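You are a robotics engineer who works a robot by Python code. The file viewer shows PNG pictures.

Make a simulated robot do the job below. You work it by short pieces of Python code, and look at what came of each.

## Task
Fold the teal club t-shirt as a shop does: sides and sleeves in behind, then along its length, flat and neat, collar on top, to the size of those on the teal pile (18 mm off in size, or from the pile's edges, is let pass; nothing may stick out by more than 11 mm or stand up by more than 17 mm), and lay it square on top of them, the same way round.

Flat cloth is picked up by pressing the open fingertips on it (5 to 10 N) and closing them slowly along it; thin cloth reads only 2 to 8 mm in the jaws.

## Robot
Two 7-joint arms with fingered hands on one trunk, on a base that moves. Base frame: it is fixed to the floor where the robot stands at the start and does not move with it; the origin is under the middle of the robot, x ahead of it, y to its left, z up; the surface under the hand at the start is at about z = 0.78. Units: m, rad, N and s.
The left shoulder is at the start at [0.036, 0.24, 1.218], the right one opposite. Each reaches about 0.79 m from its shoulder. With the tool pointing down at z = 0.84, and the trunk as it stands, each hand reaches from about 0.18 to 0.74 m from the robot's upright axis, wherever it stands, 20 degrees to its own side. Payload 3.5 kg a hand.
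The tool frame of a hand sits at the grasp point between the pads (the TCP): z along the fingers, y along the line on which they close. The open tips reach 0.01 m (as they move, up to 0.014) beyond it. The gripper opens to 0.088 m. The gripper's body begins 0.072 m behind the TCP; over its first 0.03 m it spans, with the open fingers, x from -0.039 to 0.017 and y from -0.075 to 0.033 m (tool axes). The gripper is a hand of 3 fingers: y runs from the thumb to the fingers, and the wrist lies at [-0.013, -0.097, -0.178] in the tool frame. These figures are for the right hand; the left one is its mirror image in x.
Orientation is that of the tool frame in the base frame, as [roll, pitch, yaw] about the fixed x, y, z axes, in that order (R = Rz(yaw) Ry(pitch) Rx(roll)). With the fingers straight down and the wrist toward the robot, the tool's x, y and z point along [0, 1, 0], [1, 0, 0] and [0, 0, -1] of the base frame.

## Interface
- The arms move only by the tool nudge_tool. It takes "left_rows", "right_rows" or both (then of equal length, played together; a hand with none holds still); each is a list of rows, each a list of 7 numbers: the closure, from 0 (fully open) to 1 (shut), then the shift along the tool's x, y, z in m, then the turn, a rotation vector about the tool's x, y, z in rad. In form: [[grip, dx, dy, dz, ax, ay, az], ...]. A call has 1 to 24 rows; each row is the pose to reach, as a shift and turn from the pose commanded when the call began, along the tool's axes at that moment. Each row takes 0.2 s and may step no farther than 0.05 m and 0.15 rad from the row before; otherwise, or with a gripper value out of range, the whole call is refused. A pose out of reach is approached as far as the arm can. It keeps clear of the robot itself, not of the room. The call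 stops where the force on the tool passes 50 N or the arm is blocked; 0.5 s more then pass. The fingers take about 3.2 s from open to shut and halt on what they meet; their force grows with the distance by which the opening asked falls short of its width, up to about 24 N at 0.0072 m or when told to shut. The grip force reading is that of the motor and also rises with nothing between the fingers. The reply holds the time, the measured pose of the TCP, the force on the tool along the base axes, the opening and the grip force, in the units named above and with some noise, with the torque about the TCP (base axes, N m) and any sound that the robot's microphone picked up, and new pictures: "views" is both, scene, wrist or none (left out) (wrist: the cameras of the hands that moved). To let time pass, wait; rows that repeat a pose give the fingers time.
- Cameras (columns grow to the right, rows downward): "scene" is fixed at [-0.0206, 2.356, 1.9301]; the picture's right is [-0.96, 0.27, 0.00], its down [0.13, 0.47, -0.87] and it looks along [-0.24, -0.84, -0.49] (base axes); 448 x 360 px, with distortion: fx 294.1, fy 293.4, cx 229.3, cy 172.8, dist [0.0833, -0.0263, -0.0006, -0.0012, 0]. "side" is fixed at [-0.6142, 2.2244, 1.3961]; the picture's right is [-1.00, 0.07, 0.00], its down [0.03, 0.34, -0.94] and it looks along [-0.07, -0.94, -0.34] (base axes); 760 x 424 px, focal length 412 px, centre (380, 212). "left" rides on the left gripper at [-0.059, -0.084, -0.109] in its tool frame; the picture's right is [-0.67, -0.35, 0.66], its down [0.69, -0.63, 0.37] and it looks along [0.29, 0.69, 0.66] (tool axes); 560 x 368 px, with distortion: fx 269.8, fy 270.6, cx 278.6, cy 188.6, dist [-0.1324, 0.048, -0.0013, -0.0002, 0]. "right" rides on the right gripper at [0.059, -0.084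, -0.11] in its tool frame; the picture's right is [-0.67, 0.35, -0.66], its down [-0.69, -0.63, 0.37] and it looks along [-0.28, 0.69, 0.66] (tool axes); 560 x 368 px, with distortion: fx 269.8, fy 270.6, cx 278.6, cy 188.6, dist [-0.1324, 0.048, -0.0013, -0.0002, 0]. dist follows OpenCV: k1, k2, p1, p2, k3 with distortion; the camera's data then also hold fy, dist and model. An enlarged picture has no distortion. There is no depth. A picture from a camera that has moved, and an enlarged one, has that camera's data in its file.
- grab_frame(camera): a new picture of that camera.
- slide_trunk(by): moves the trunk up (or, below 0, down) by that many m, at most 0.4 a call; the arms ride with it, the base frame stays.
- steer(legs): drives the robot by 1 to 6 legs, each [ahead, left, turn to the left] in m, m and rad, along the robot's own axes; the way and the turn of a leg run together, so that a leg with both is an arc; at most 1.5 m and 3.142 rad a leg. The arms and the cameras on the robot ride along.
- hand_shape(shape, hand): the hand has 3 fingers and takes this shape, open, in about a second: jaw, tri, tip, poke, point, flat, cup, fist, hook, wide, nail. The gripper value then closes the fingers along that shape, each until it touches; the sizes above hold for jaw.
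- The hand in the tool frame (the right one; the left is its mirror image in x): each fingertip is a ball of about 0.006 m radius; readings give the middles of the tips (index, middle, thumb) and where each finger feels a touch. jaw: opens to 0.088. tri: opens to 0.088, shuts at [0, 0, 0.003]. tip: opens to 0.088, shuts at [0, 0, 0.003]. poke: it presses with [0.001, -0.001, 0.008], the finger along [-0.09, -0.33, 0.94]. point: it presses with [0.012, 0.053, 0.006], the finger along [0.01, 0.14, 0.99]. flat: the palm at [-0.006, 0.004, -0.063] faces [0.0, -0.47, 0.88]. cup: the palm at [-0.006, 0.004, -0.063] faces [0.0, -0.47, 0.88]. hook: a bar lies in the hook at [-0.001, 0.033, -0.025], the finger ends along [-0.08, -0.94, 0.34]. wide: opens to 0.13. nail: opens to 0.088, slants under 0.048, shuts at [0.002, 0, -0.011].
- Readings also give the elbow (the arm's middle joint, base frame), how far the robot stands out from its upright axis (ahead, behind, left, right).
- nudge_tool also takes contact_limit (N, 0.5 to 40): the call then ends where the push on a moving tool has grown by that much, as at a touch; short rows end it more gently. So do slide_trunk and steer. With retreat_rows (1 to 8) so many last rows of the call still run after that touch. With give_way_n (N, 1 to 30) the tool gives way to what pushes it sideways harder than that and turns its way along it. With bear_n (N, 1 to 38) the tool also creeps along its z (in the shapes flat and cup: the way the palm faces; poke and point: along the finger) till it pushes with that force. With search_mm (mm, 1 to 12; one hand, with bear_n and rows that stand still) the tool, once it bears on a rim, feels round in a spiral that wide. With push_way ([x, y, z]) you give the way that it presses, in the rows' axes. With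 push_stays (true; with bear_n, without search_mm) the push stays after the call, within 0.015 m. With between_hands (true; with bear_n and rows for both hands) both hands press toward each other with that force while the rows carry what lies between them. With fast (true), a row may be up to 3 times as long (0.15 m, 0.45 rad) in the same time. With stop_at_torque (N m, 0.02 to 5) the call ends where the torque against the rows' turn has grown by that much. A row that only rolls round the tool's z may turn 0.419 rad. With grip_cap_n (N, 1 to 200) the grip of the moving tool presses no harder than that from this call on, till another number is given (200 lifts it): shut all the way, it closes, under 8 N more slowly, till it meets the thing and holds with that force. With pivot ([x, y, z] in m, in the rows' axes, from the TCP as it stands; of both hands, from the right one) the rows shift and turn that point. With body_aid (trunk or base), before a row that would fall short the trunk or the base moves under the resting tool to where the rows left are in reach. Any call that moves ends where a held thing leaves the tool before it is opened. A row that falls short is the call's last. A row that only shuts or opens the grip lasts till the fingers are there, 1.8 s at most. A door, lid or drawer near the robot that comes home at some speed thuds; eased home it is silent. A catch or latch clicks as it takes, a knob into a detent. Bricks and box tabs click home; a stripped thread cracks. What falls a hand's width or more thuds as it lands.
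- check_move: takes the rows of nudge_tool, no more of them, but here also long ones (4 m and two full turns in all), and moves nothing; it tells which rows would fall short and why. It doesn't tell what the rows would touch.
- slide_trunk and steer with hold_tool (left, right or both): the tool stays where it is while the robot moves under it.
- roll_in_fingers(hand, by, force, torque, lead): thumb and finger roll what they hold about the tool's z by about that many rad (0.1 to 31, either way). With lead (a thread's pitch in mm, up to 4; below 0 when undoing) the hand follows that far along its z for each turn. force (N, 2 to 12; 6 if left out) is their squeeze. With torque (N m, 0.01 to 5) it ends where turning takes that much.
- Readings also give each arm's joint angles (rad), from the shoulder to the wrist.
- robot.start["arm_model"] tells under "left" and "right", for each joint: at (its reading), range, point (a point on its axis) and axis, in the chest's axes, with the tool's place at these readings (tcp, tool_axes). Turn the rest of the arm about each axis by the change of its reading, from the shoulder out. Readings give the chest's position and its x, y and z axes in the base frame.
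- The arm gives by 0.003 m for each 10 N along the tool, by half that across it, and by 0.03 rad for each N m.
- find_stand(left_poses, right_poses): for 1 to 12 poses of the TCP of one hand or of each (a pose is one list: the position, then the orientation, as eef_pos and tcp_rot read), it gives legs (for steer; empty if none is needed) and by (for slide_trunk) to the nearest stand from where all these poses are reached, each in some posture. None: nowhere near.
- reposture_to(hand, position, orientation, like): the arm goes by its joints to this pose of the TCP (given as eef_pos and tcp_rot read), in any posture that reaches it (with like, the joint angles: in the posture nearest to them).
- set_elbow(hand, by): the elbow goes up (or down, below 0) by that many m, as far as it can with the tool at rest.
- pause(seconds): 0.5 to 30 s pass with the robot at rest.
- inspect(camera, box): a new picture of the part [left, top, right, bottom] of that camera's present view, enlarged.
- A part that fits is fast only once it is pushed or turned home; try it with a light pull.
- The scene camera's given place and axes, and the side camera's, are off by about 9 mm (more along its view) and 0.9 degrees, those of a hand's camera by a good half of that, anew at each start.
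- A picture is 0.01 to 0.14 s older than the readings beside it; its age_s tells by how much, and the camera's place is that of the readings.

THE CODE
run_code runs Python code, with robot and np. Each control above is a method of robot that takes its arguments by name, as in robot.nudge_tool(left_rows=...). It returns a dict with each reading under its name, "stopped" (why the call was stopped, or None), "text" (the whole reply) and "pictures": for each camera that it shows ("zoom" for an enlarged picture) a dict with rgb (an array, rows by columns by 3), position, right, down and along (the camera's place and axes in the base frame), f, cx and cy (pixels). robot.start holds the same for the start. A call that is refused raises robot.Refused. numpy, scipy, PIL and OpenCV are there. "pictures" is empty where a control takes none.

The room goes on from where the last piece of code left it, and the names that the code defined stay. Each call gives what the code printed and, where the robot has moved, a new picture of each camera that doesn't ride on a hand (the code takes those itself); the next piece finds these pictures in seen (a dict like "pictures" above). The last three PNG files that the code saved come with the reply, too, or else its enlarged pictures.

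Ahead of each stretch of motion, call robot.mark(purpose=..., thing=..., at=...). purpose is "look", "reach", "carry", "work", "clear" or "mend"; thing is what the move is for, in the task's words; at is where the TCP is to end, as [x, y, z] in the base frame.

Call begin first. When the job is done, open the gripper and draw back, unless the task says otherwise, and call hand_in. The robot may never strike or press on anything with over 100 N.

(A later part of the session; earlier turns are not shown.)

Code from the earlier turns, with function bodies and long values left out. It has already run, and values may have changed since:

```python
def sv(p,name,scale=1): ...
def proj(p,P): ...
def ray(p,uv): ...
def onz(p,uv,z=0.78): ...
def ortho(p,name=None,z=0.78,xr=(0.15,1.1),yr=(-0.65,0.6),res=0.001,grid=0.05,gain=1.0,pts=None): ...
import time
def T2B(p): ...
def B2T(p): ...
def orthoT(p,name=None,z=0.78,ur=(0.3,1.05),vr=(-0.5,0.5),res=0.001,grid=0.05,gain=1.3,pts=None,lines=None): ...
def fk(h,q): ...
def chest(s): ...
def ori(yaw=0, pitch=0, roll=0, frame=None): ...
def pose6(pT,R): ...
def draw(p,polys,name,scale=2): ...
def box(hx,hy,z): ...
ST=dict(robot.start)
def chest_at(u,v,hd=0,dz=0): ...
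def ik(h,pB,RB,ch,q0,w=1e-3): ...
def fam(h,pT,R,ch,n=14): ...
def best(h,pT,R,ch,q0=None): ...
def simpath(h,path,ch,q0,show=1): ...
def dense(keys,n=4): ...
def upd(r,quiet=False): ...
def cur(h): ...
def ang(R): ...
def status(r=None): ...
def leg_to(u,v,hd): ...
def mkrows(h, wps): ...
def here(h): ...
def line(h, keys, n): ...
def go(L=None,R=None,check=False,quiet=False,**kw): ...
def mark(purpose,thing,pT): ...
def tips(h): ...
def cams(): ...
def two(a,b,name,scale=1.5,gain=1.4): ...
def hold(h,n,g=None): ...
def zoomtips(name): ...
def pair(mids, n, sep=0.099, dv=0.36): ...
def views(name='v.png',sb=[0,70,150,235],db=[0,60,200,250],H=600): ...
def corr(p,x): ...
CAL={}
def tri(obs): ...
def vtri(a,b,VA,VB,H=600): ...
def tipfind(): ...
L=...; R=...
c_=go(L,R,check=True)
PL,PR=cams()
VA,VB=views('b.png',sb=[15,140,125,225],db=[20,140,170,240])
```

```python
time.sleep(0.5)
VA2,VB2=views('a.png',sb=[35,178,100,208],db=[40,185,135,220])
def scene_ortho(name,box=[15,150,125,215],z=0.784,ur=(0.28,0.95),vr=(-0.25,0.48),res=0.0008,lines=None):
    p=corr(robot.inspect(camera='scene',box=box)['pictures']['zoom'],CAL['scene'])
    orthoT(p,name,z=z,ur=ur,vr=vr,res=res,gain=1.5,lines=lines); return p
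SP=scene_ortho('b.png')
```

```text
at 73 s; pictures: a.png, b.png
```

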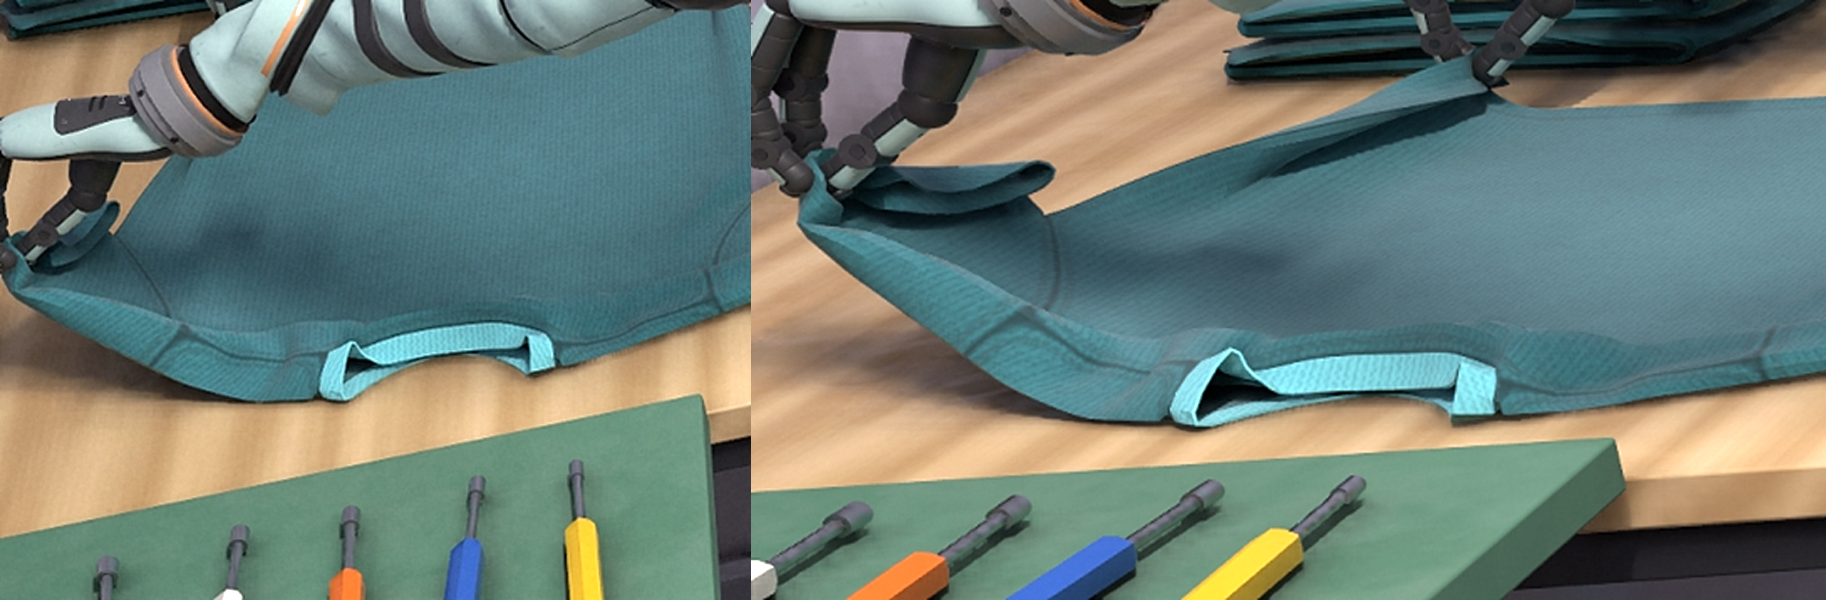

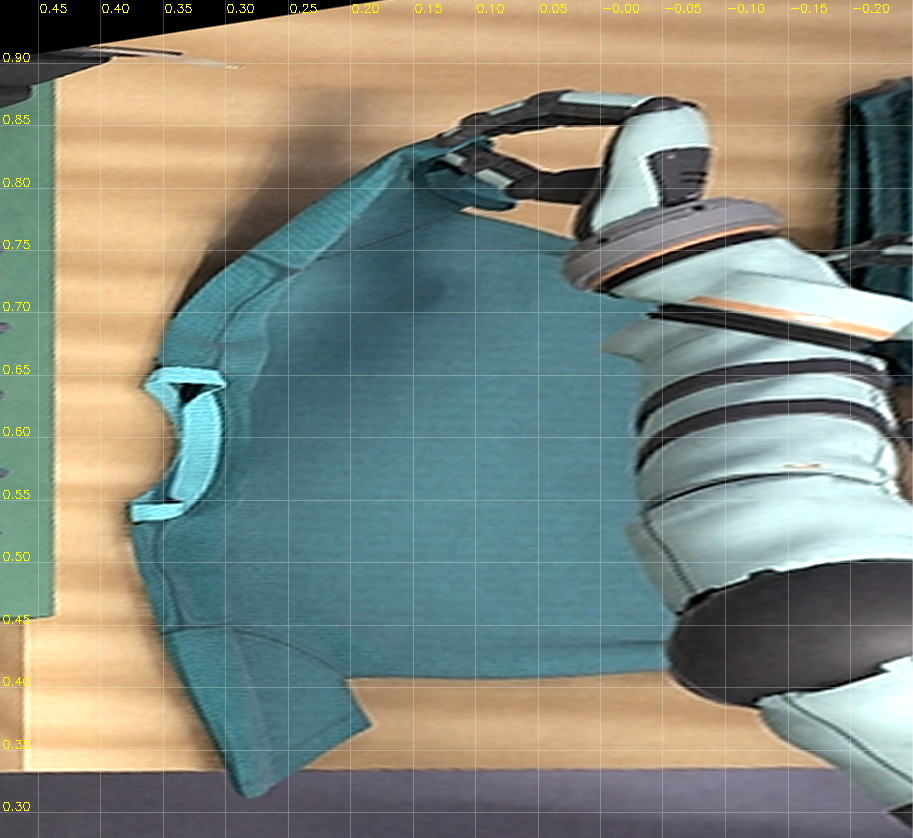

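```python
mark('work','teal club t-shirt (lay the held sleeve flat)',[0.82,0.28,0.80])
r=upd(robot.slide_trunk(by=-0.15,hold_tool='both'))
print(r['chest position'],r['chest axes'])
L=line('left',[(1,[0.812,0.279,0.835],(0,30,0)),(1,[0.822,0.281,0.800],(0,28,0))],6)
R=line('right',[(1,[0.715,-0.083,0.802],(0,20,0))],6)
c_=go(L,R,check=True)
if 'every row is in reach' in c_['text']:
    r=go(L,R)
time.sleep(0.5)
VA2,VB2=views('a.png',sb=[25,175,115,210],db=[30,180,160,225])
SP=scene_ortho('b.png')
```

```text
t 76.0 stopped: the arm was blocked (right forearm on something outside, right, 0.78 m up); the commanded pose is now the measured one
  l [0.7873 0.2757 0.8749] [ 0.4 30.2  0.1] F [1.  0.9 0.3] gap 0.0 gf 23.7 elb [0.44 0.52 0.97] q [ 1.23  0.76 -0.97  1.63  0.5  -1.31  1.64]
  r [ 0.7047 -0.084   0.8152] [ 0.7 21.7  0. ] F [ 3.3 -0.   0.5] gap 0.0043 gf 24.1 elb [ 0.31 -0.23  0.84] q [ 0.59  0.6  -0.23  1.91  0.56 -1.35  0.96]
  base [0.091 0.149] 0.3 trunk [-0.158, 0.296]
[0.1127, 0.1642, 1.0771] [[0.9647, 0.124, -0.2324], [-0.1275, 0.9918, 0.0002], [0.2305, 0.0294, 0.9726]]
every row is in reach
left fingertips at the last pose, as now bent (base frame): [[0.79, 0.373, 0.799], [0.783, 0.389, 0.799], [0.778, 0.378, 0.796]]
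right fingertips at the last pose, as now bent (base frame): [[0.728, 0.009, 0.802], [0.728, -0.003, 0.802], [0.716, 0.005, 0.8]]
t 78.4 stopped: None
  l [0.821  0.2812 0.7995] [ 0.1 28.  -0.1] F [-1.8  0.7  0.8] gap 0.0 gf 24.1 elb [0.44 0.49 0.96] q [ 1.22  0.64 -1.06  1.31  0.35 -1.02  1.61]
  r [ 0.7143 -0.083   0.8017] [ 0.2 19.9 -0.3] F [ 2.6 -1.1  0.2] gap 0.0043 gf 23.5 elb [ 0.32 -0.23  0.84] q [ 0.62  0.58 -0.25  1.83  0.56 -1.34  0.95]
  base [0.091 0.149] 0.3 trunk [-0.158, 0.296]
at 79 s; hardest press of base, trunk or arm so far: 34 N; pictures: scene, side, a.png, b.png
```

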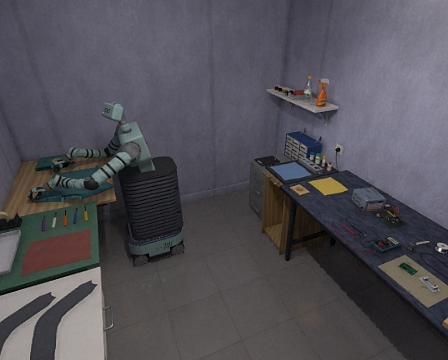

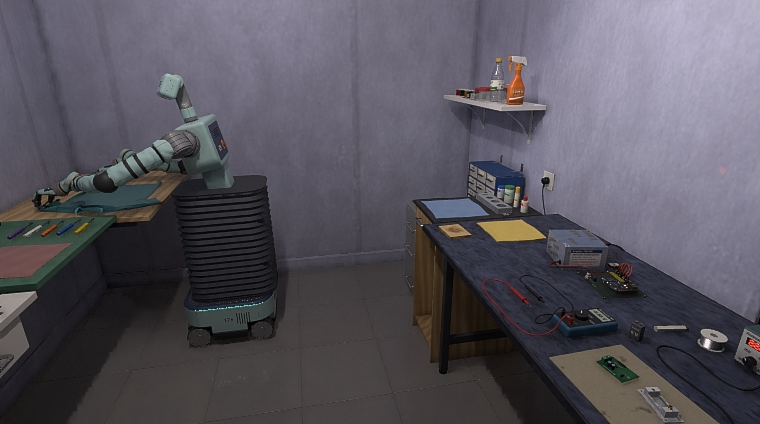

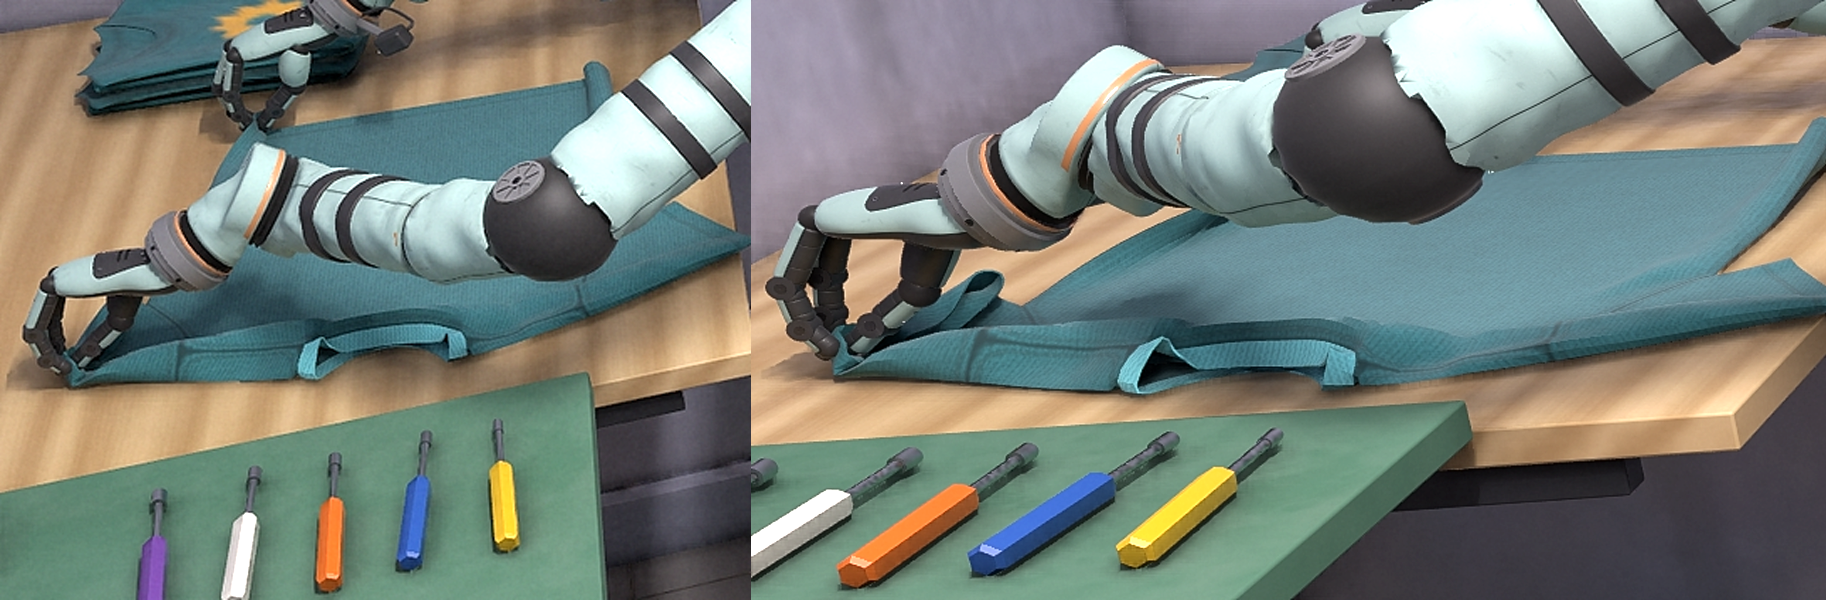

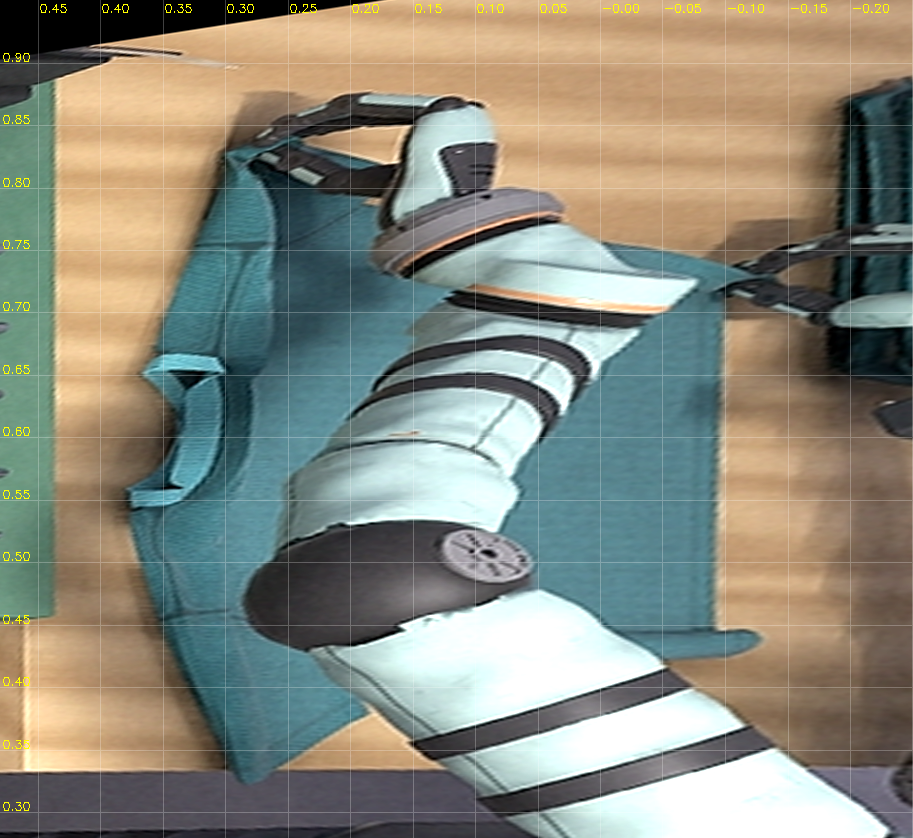

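```python
mark('mend','right elbow clear of the table',here('right')[0])
r=upd(robot.set_elbow(hand='right',by=0.11))
PL,PR=cams(); two(PL,PR,'a.png'); zoomtips('b.png')
```

```text
t 80.6 stopped: None
  l [0.8226 0.2793 0.799 ] [ 0. 28. -0.] F [ 1.   0.1 -1.7] gap 0.0 gf 24.0 elb [0.44 0.49 0.96] q [ 1.22  0.64 -1.05  1.31  0.35 -1.03  1.61]
  r [ 0.7159 -0.0835  0.802 ] [ 0.  20.2  0.1] F [ 2.5 -0.2 -0.2] gap 0.0043 gf 24.0 elb [ 0.36 -0.3   0.96] q [ 0.9   1.03 -0.83  1.85  0.59 -1.18  1.52]
  base [0.091 0.149] 0.3 trunk [-0.158, 0.296]
at 82 s; hardest press of base, trunk or arm so far: 34 N; pictures: scene, side, a.png, b.png
```

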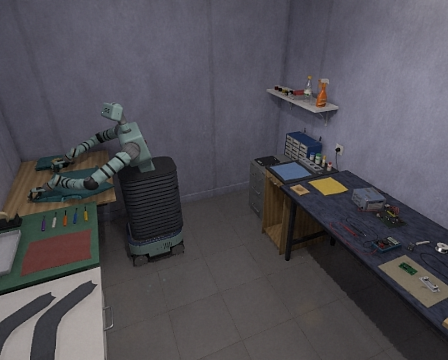

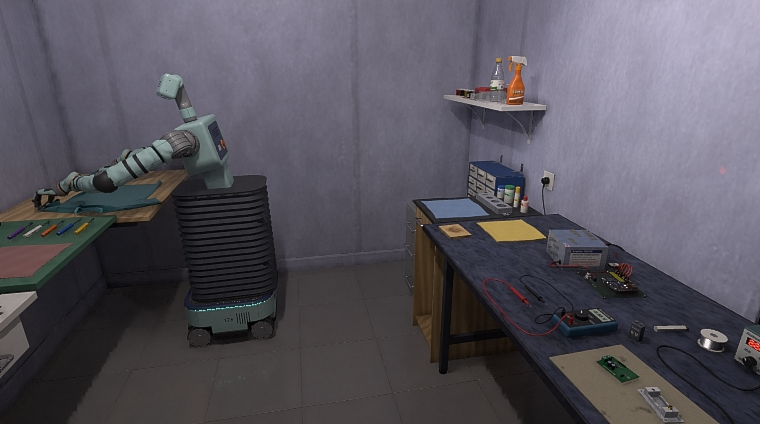

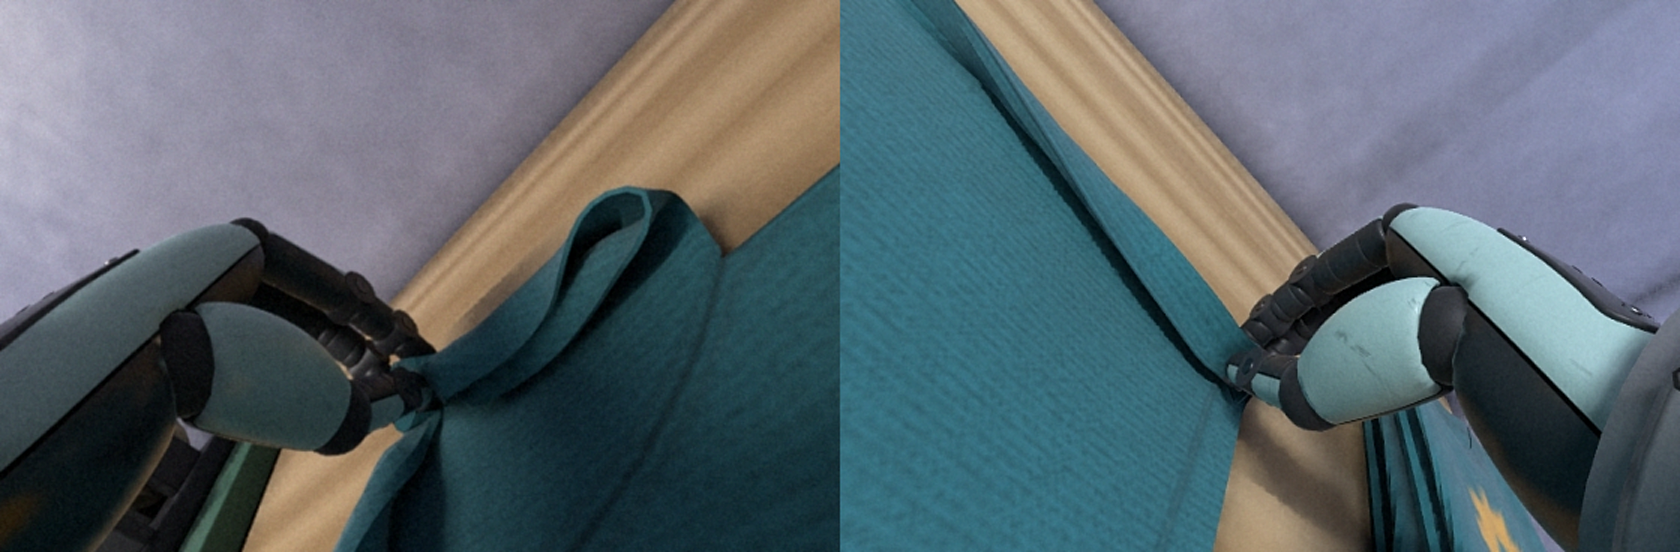

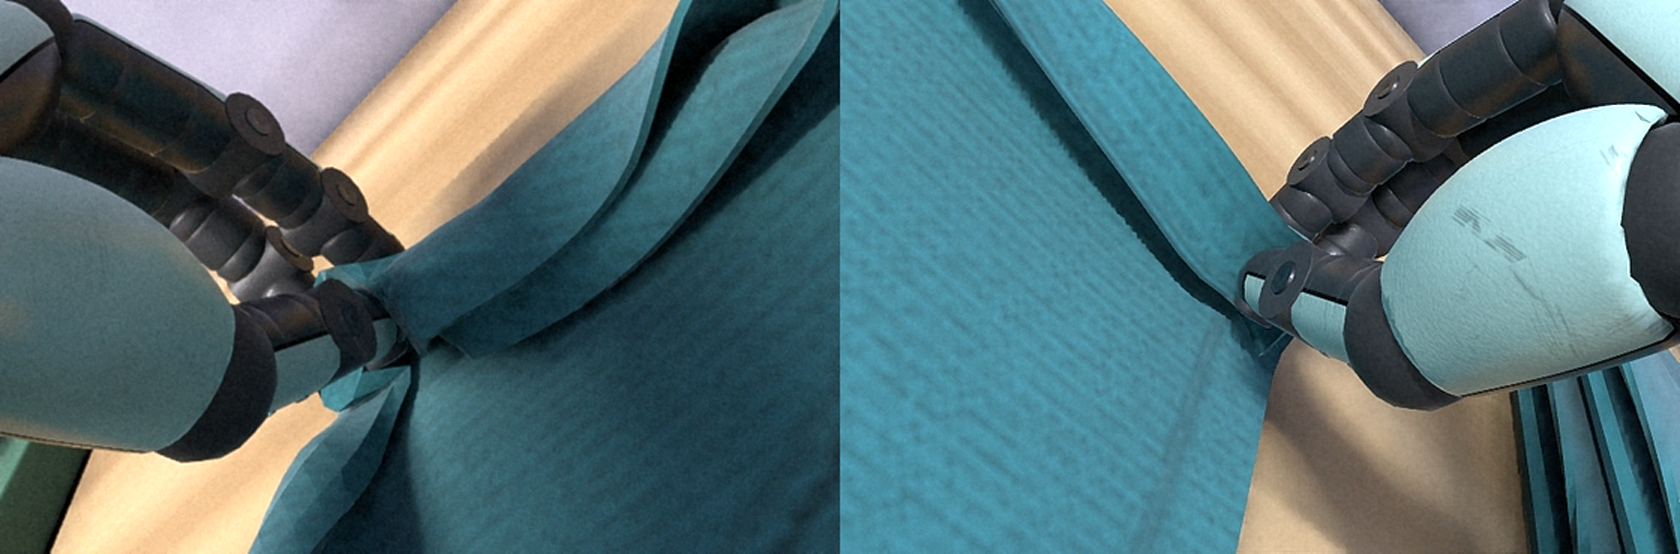

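```python
def safe(L=None,R=None,**kw):
    c_=robot.check_move(**({'left_rows':mkrows('left',L)} if L is not None else {}),**({'right_rows':mkrows('right',R)} if R is not None else {}))
    if 'every row is in reach' not in c_['text']:
        print(c_['text']); raise RuntimeError('not in reach')
    r=go(L,R,**kw)
    if r['stopped'] and not kw.get('contact_limit'): raise RuntimeError(r['stopped'])
    return r
mark('clear','teal club t-shirt (far cuff)',[0.80,0.28,0.87])
L=[(0.9,[0.826,0.2793,0.801],(0,28,0)),(0.8,[0.831,0.279,0.803],(0,28,0)),(0.7,[0.836,0.279,0.805],(0,28,0)),(0.6,[0.841,0.279,0.807],(0,28,0)),(0.55,[0.845,0.279,0.808],(0,28,0)),(0.55,[0.858,0.278,0.809],(0,29,0)),(0.55,[0.870,0.276,0.809],(0,30,0)),(0.55,[0.880,0.274,0.811],(0,31,0)),(0.55,[0.882,0.274,0.83],(0,31,0)),(0.55,[0.865,0.275,0.858],(0,27,0)),(0.55,[0.83,0.275,0.875],(0,21,0))]
r=safe(L)
time.sleep(0.5)
PL,PR=cams(); two(PL,PR,'c.png')
VA2,VB2=views('a.png',sb=[25,175,115,210],db=[30,180,160,225])
SP=scene_ortho('b.png')
```

```text
t 84.9 stopped: None
  l [0.8281 0.2763 0.8753] [-0.  21.   0.2] F [ 1.4 -1.3 -1.8] gap 0.039 gf 0.0 elb [0.46 0.49 1.01] q [ 1.39  0.7  -1.03  1.34  0.76 -1.19  1.44]
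  r [ 0.7163 -0.0834  0.8013] [ 0.1 20.1  0.1] F [ 2.  -0.   0.5] gap 0.0043 gf 24.3 elb [ 0.36 -0.3   0.96] q [ 0.9   1.03 -0.83  1.85  0.59 -1.18  1.51]
  base [0.091 0.149] 0.3 trunk [-0.158, 0.296]
at 85 s; hardest press of base, trunk or arm so far: 34 N; pictures: scene, side, c.png, a.png, b.png
```

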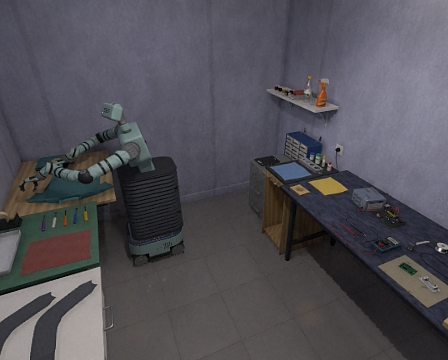

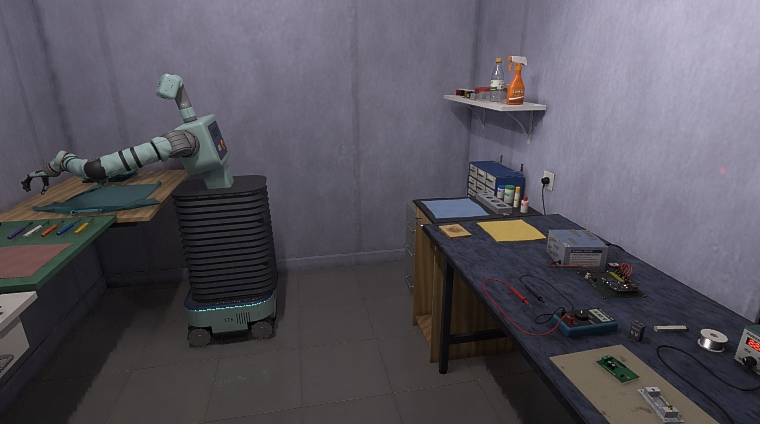

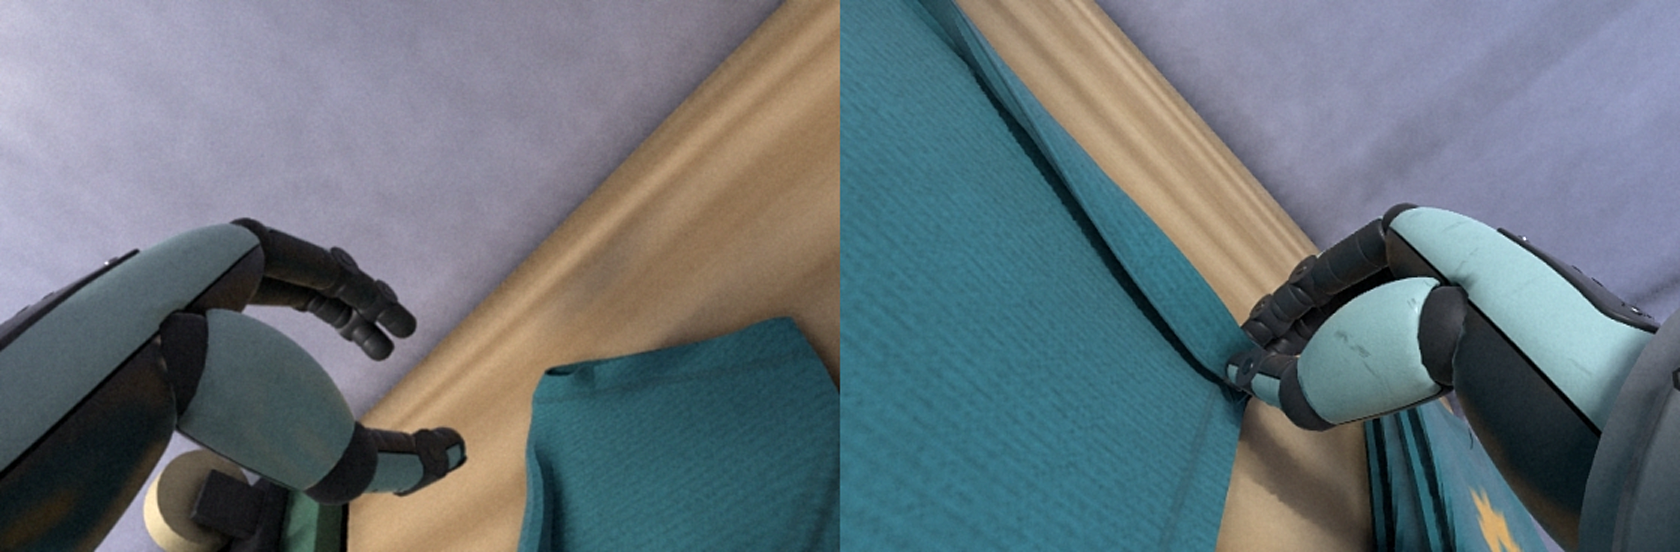

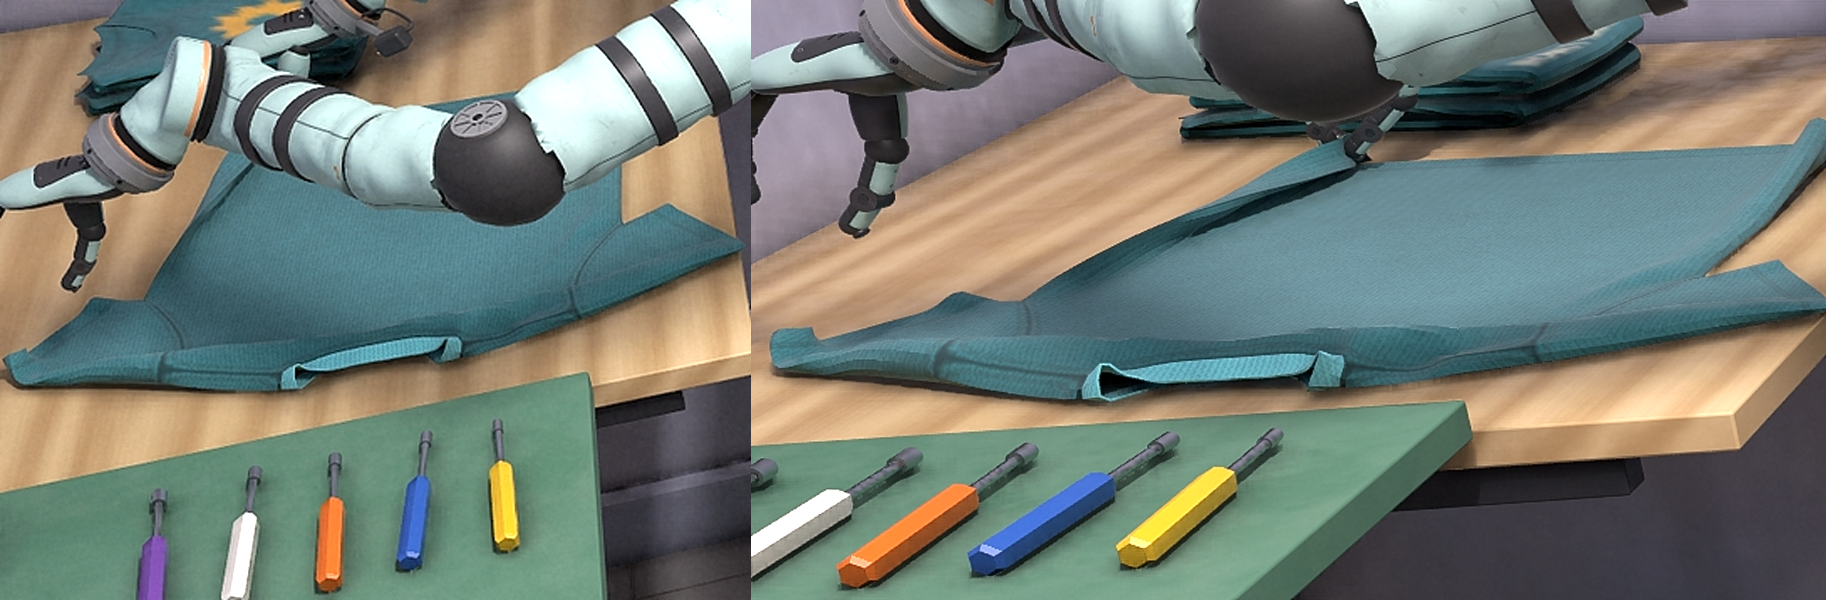

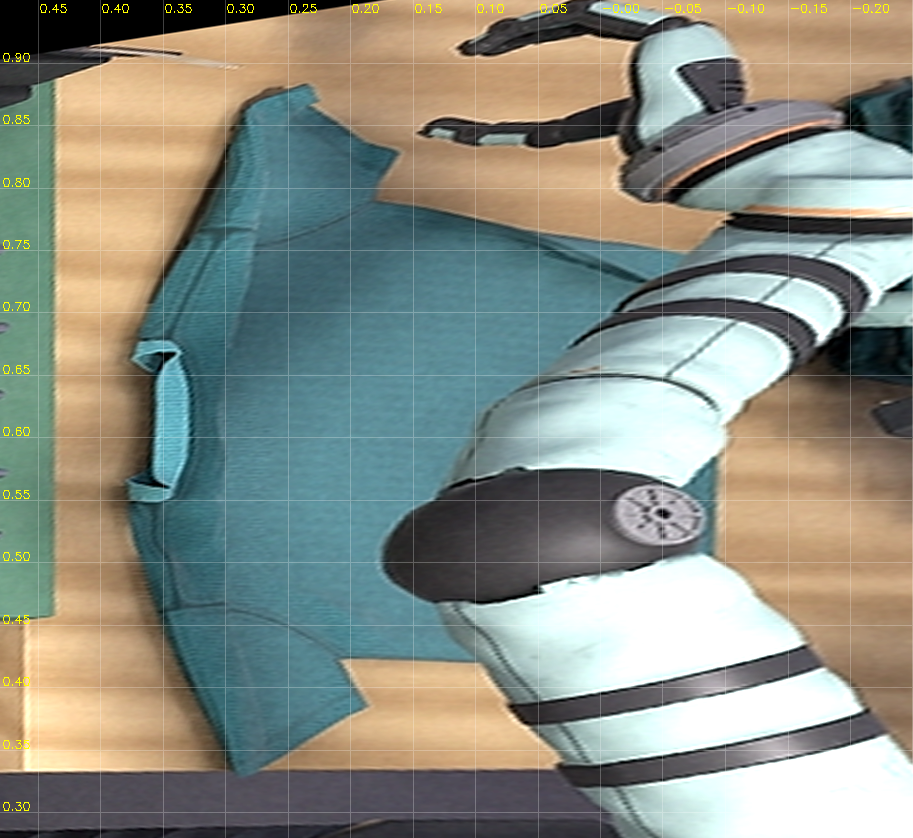

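```python
mark('mend','teal club t-shirt (smooth the rolled shoulder)',[0.74,0.385,0.794])
L=line('left',[(0.4,[0.76,0.258,0.84],(0,8,0)),(0.3,[0.722,0.255,0.803],(0,0,0))],7)
L+=[(0.3,[0.722+0.028*t,0.262+0.12*t,0.7945],(0,0,0)) for t in np.linspace(0,1,10)]
L+=[(0.3,[0.745,0.385,0.812],(0,0,0)),(0.25,[0.72,0.37,0.835],(0,0,0)),(0.2,[0.685,0.34,0.845],(0,0,0)),(0.15,[0.65,0.31,0.84],(0,0,0))]
r=safe(L)
VA2,VB2=views('a.png',sb=[25,175,115,210],db=[30,180,160,225])
SP=scene_ortho('b.png')
```

```text
t 90.2 stopped: None
  l [0.6508 0.3096 0.8408] [-0.2  0.1 -0.2] F [ 0.7 -1.4 -0.9] gap 0.0739 gf 0.1 elb [0.41 0.58 1.02] q [ 1.25  1.01 -1.02  1.97  1.25 -1.63  1.72]
  r [ 0.7162 -0.0837  0.8014] [ 0.1 20.1  0.1] F [2.3 0.  0. ] gap 0.0043 gf 24.1 elb [ 0.36 -0.3   0.96] q [ 0.9   1.03 -0.83  1.85  0.59 -1.18  1.51]
  base [0.091 0.149] 0.3 trunk [-0.158, 0.296]
at 90 s; hardest press of base, trunk or arm so far: 34 N; pictures: scene, side, a.png, b.png
```

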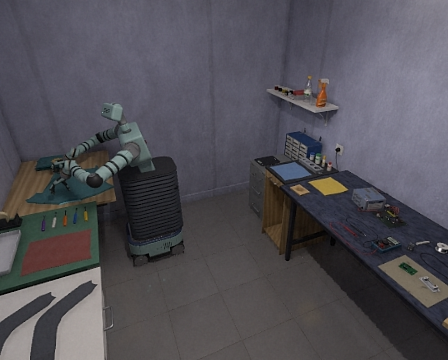

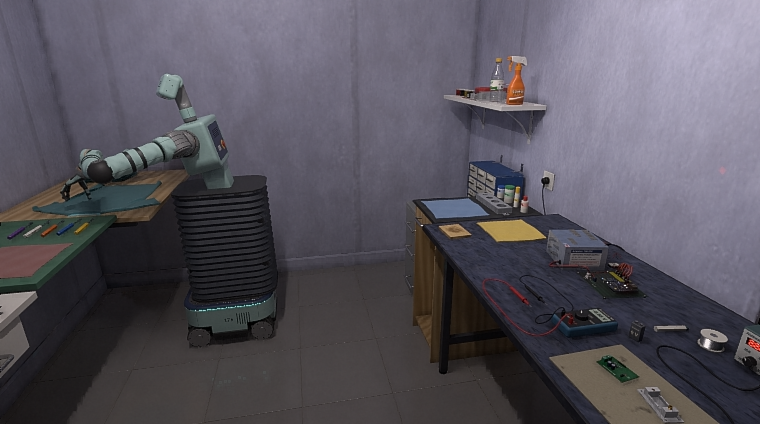

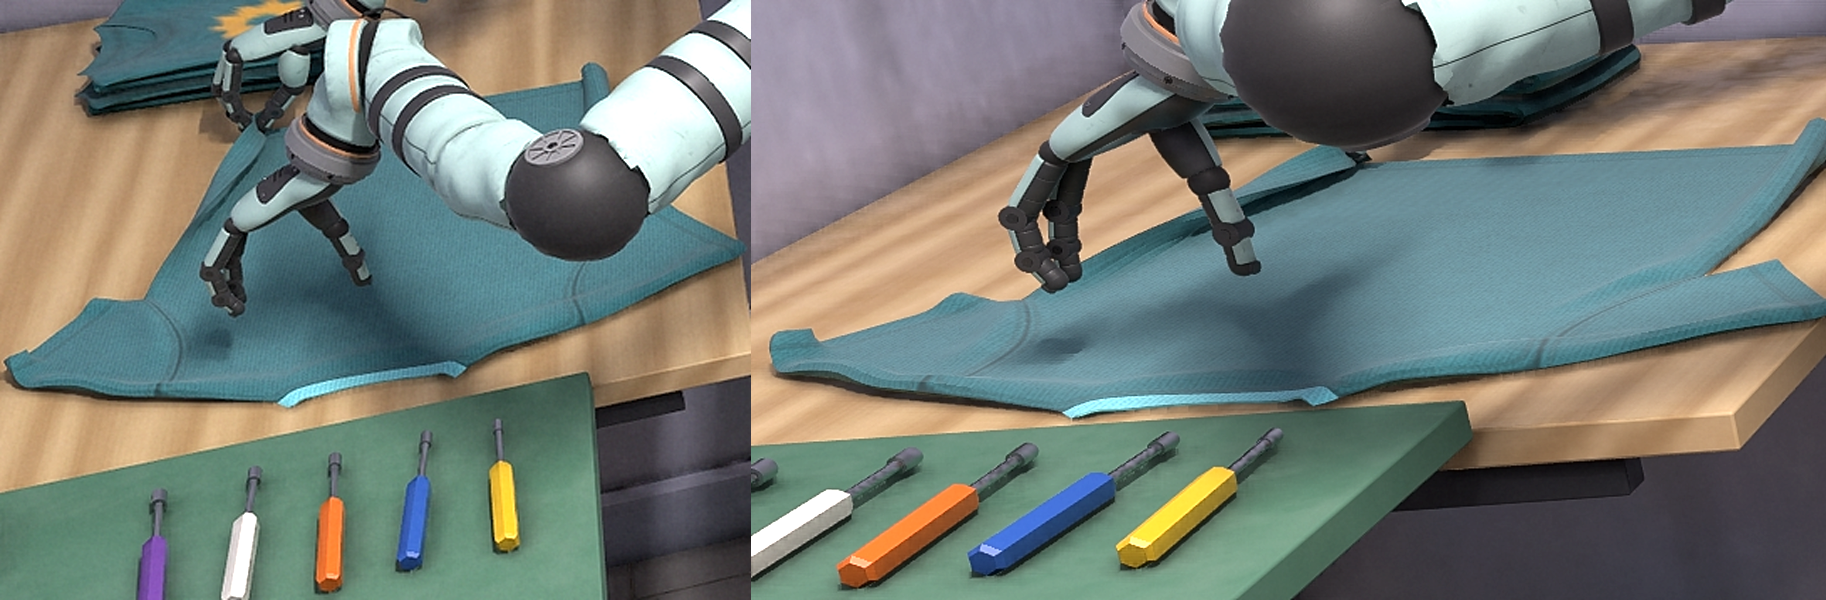

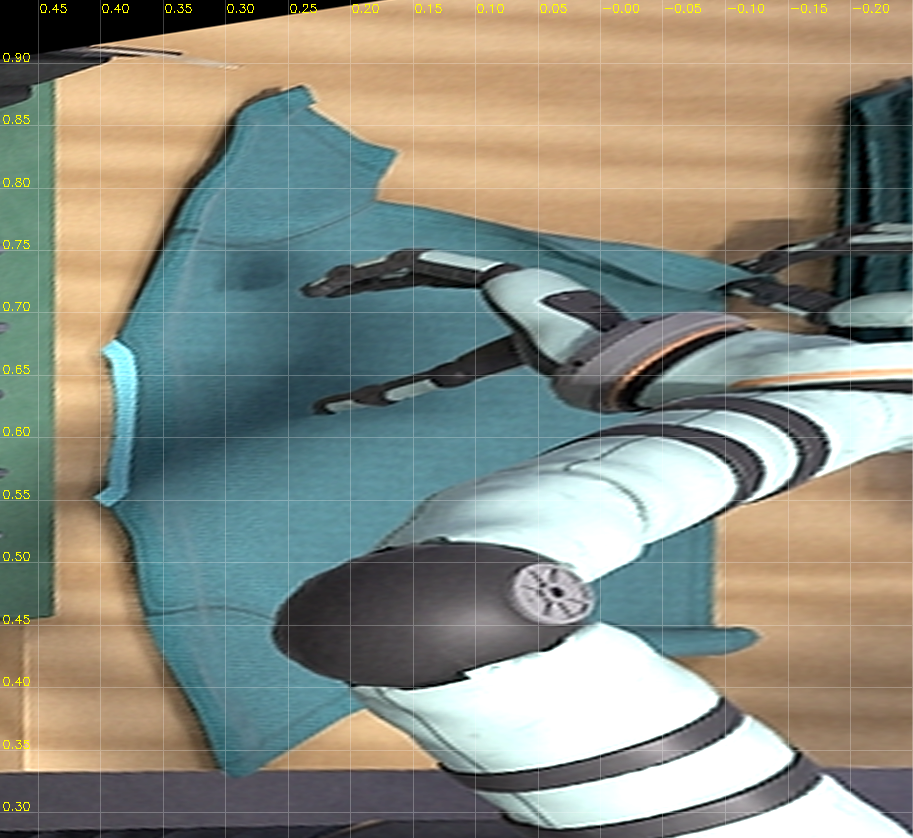

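```python
PL,PR=cams()
a_=robot.inspect(camera='side',box=[85,178,170,222])['pictures']['zoom']; sv(a_,'a.png',1.8)
iL=orthoT(PL,'b.png',z=0.784,ur=(0.55,1.0),vr=(-0.15,0.45),res=0.0007,grid=0.02,gain=1.6)
```

```text
at 90 s; hardest press of base, trunk or arm so far: 34 N; pictures: a.png, b.png
```

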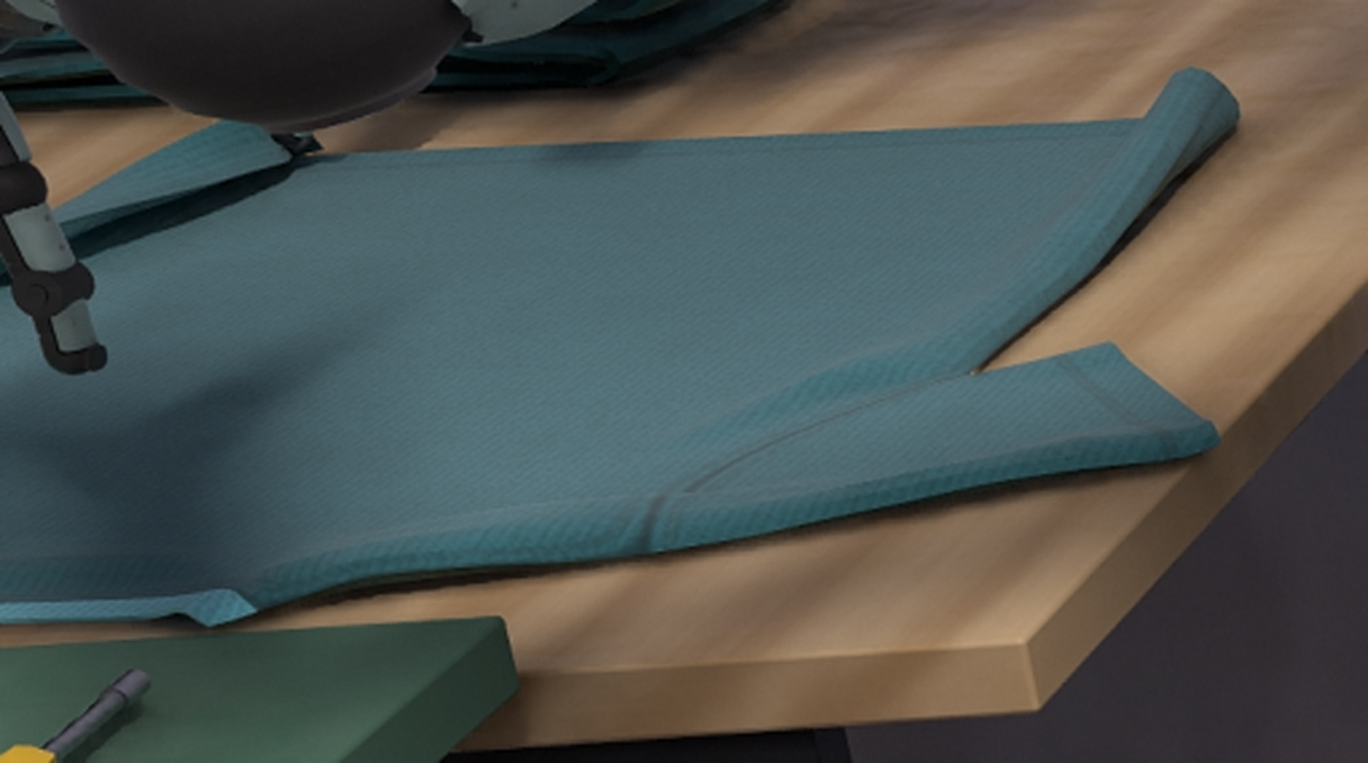

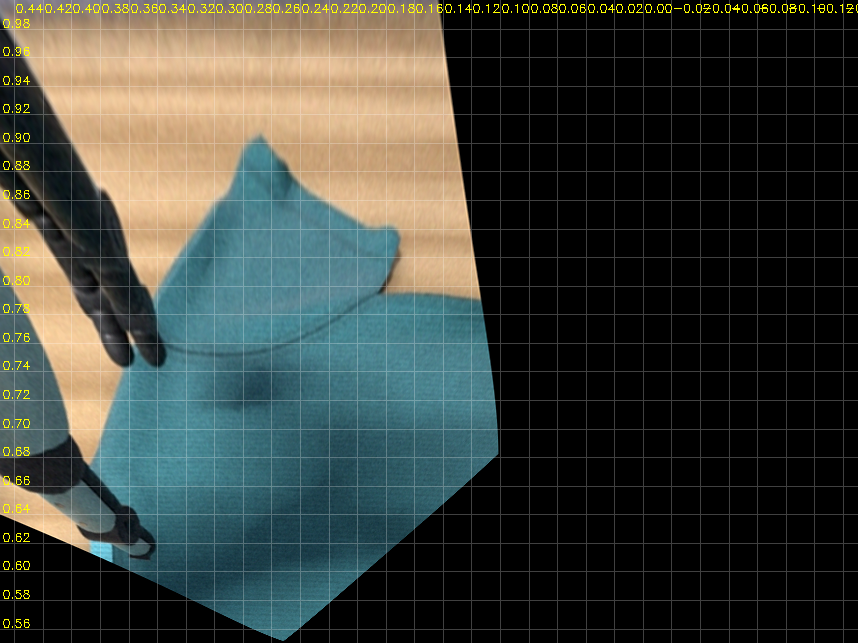

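```python
for u in(0.82,0.84,0.855,0.87):
  for pit,yw in((0,0),(6,0),(0,-15)):
    rows=mkrows('left',[(0.5,[u,0.275,0.79],(yw,pit,0))])
    print(u,pit,yw,robot.check_move(left_rows=rows)['text'].split('\n')[0][:170])
print(ST['chest position'],ST['stands out'])
print('corner',vtri((20,352),(790,330),VA2,VB2).round(3),vtri((10,378),(775,368),VA2,VB2).round(3))
```

```text
0.82 0 0 every row is in reach
0.82 6 0 every row is in reach
0.82 0 -15 every row is in reach
0.84 0 0 every row is in reach
0.84 6 0 every row is in reach
0.84 0 -15 every row is in reach
0.855 0 0 every row is in reach
0.855 6 0 every row is in reach
0.855 0 -15 every row is in reach
0.87 0 0 left hand would fall short: row 1 (row 1: the arm is stretched; short by 0.013 m and 0.0 rad; the last pose is in reach with the trunk moved by -0.1 m; with body_aid the 
0.87 6 0 every row is in reach
0.87 0 -15 left hand would fall short: row 1 (row 1: the arm is stretched; short by 0.015 m and 0.017 rad; the last pose is in reach with the trunk moved by -0.1 m; with body_aid th
[0.1127, 0.1642, 1.0764] [0.66, 0.24, 0.49, 0.53]
corner [0.864 0.261 0.8  ] [0.877 0.26  0.778]
at 90 s; hardest press of base, trunk or arm so far: 34 N; pictures: scene, side
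```

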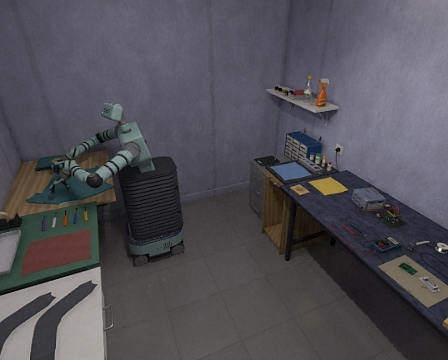

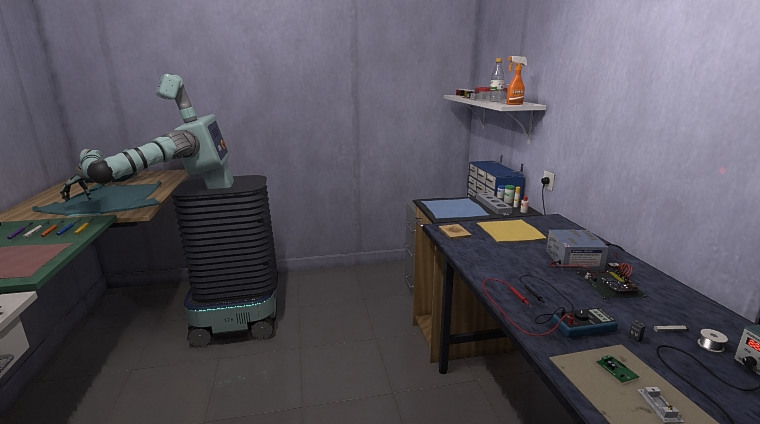

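```python
mark('reach','teal club t-shirt (far cuff)',[0.857,0.278,0.791])
L=line('left',[(0.4,[0.79,0.287,0.85],(0,3,0)),(0.5,[0.848,0.279,0.838],(0,4,0)),(0.5,[0.857,0.278,0.815],(0,4,0))],9)
r=safe(L)
PL,PR=cams(); sv(robot.inspect(camera='left',box=[190,150,450,330])['pictures']['zoom'],'a.png',2)
orthoT(PL,'b.png',z=0.784,ur=(0.72,0.96),vr=(0.14,0.40),res=0.0004,grid=0.02,gain=1.6,pts=tips('left'))
_=views('c.png',sb=[15,172,60,205],db=[15,180,75,220])
```

```text
t 92.9 stopped: None
  l [0.8571 0.2788 0.8137] [0.2 3.9 0.2] F [-0.6 -0.9 -0.7] gap 0.0434 gf 0.1 elb [0.48 0.41 1.01] q [ 1.5   0.45 -1.    0.71  1.1  -1.08  0.96]
  r [ 0.7163 -0.0841  0.8013] [ 0.1 20.1  0.1] F [ 2.6 -0.  -0.2] gap 0.0043 gf 24.5 elb [ 0.36 -0.3   0.96] q [ 0.9   1.03 -0.83  1.86  0.59 -1.18  1.51]
  base [0.091 0.149] 0.3 trunk [-0.158, 0.296]
at 93 s; hardest press of base, trunk or arm so far: 34 N; pictures: scene, side, a.png, b.png, c.png
```

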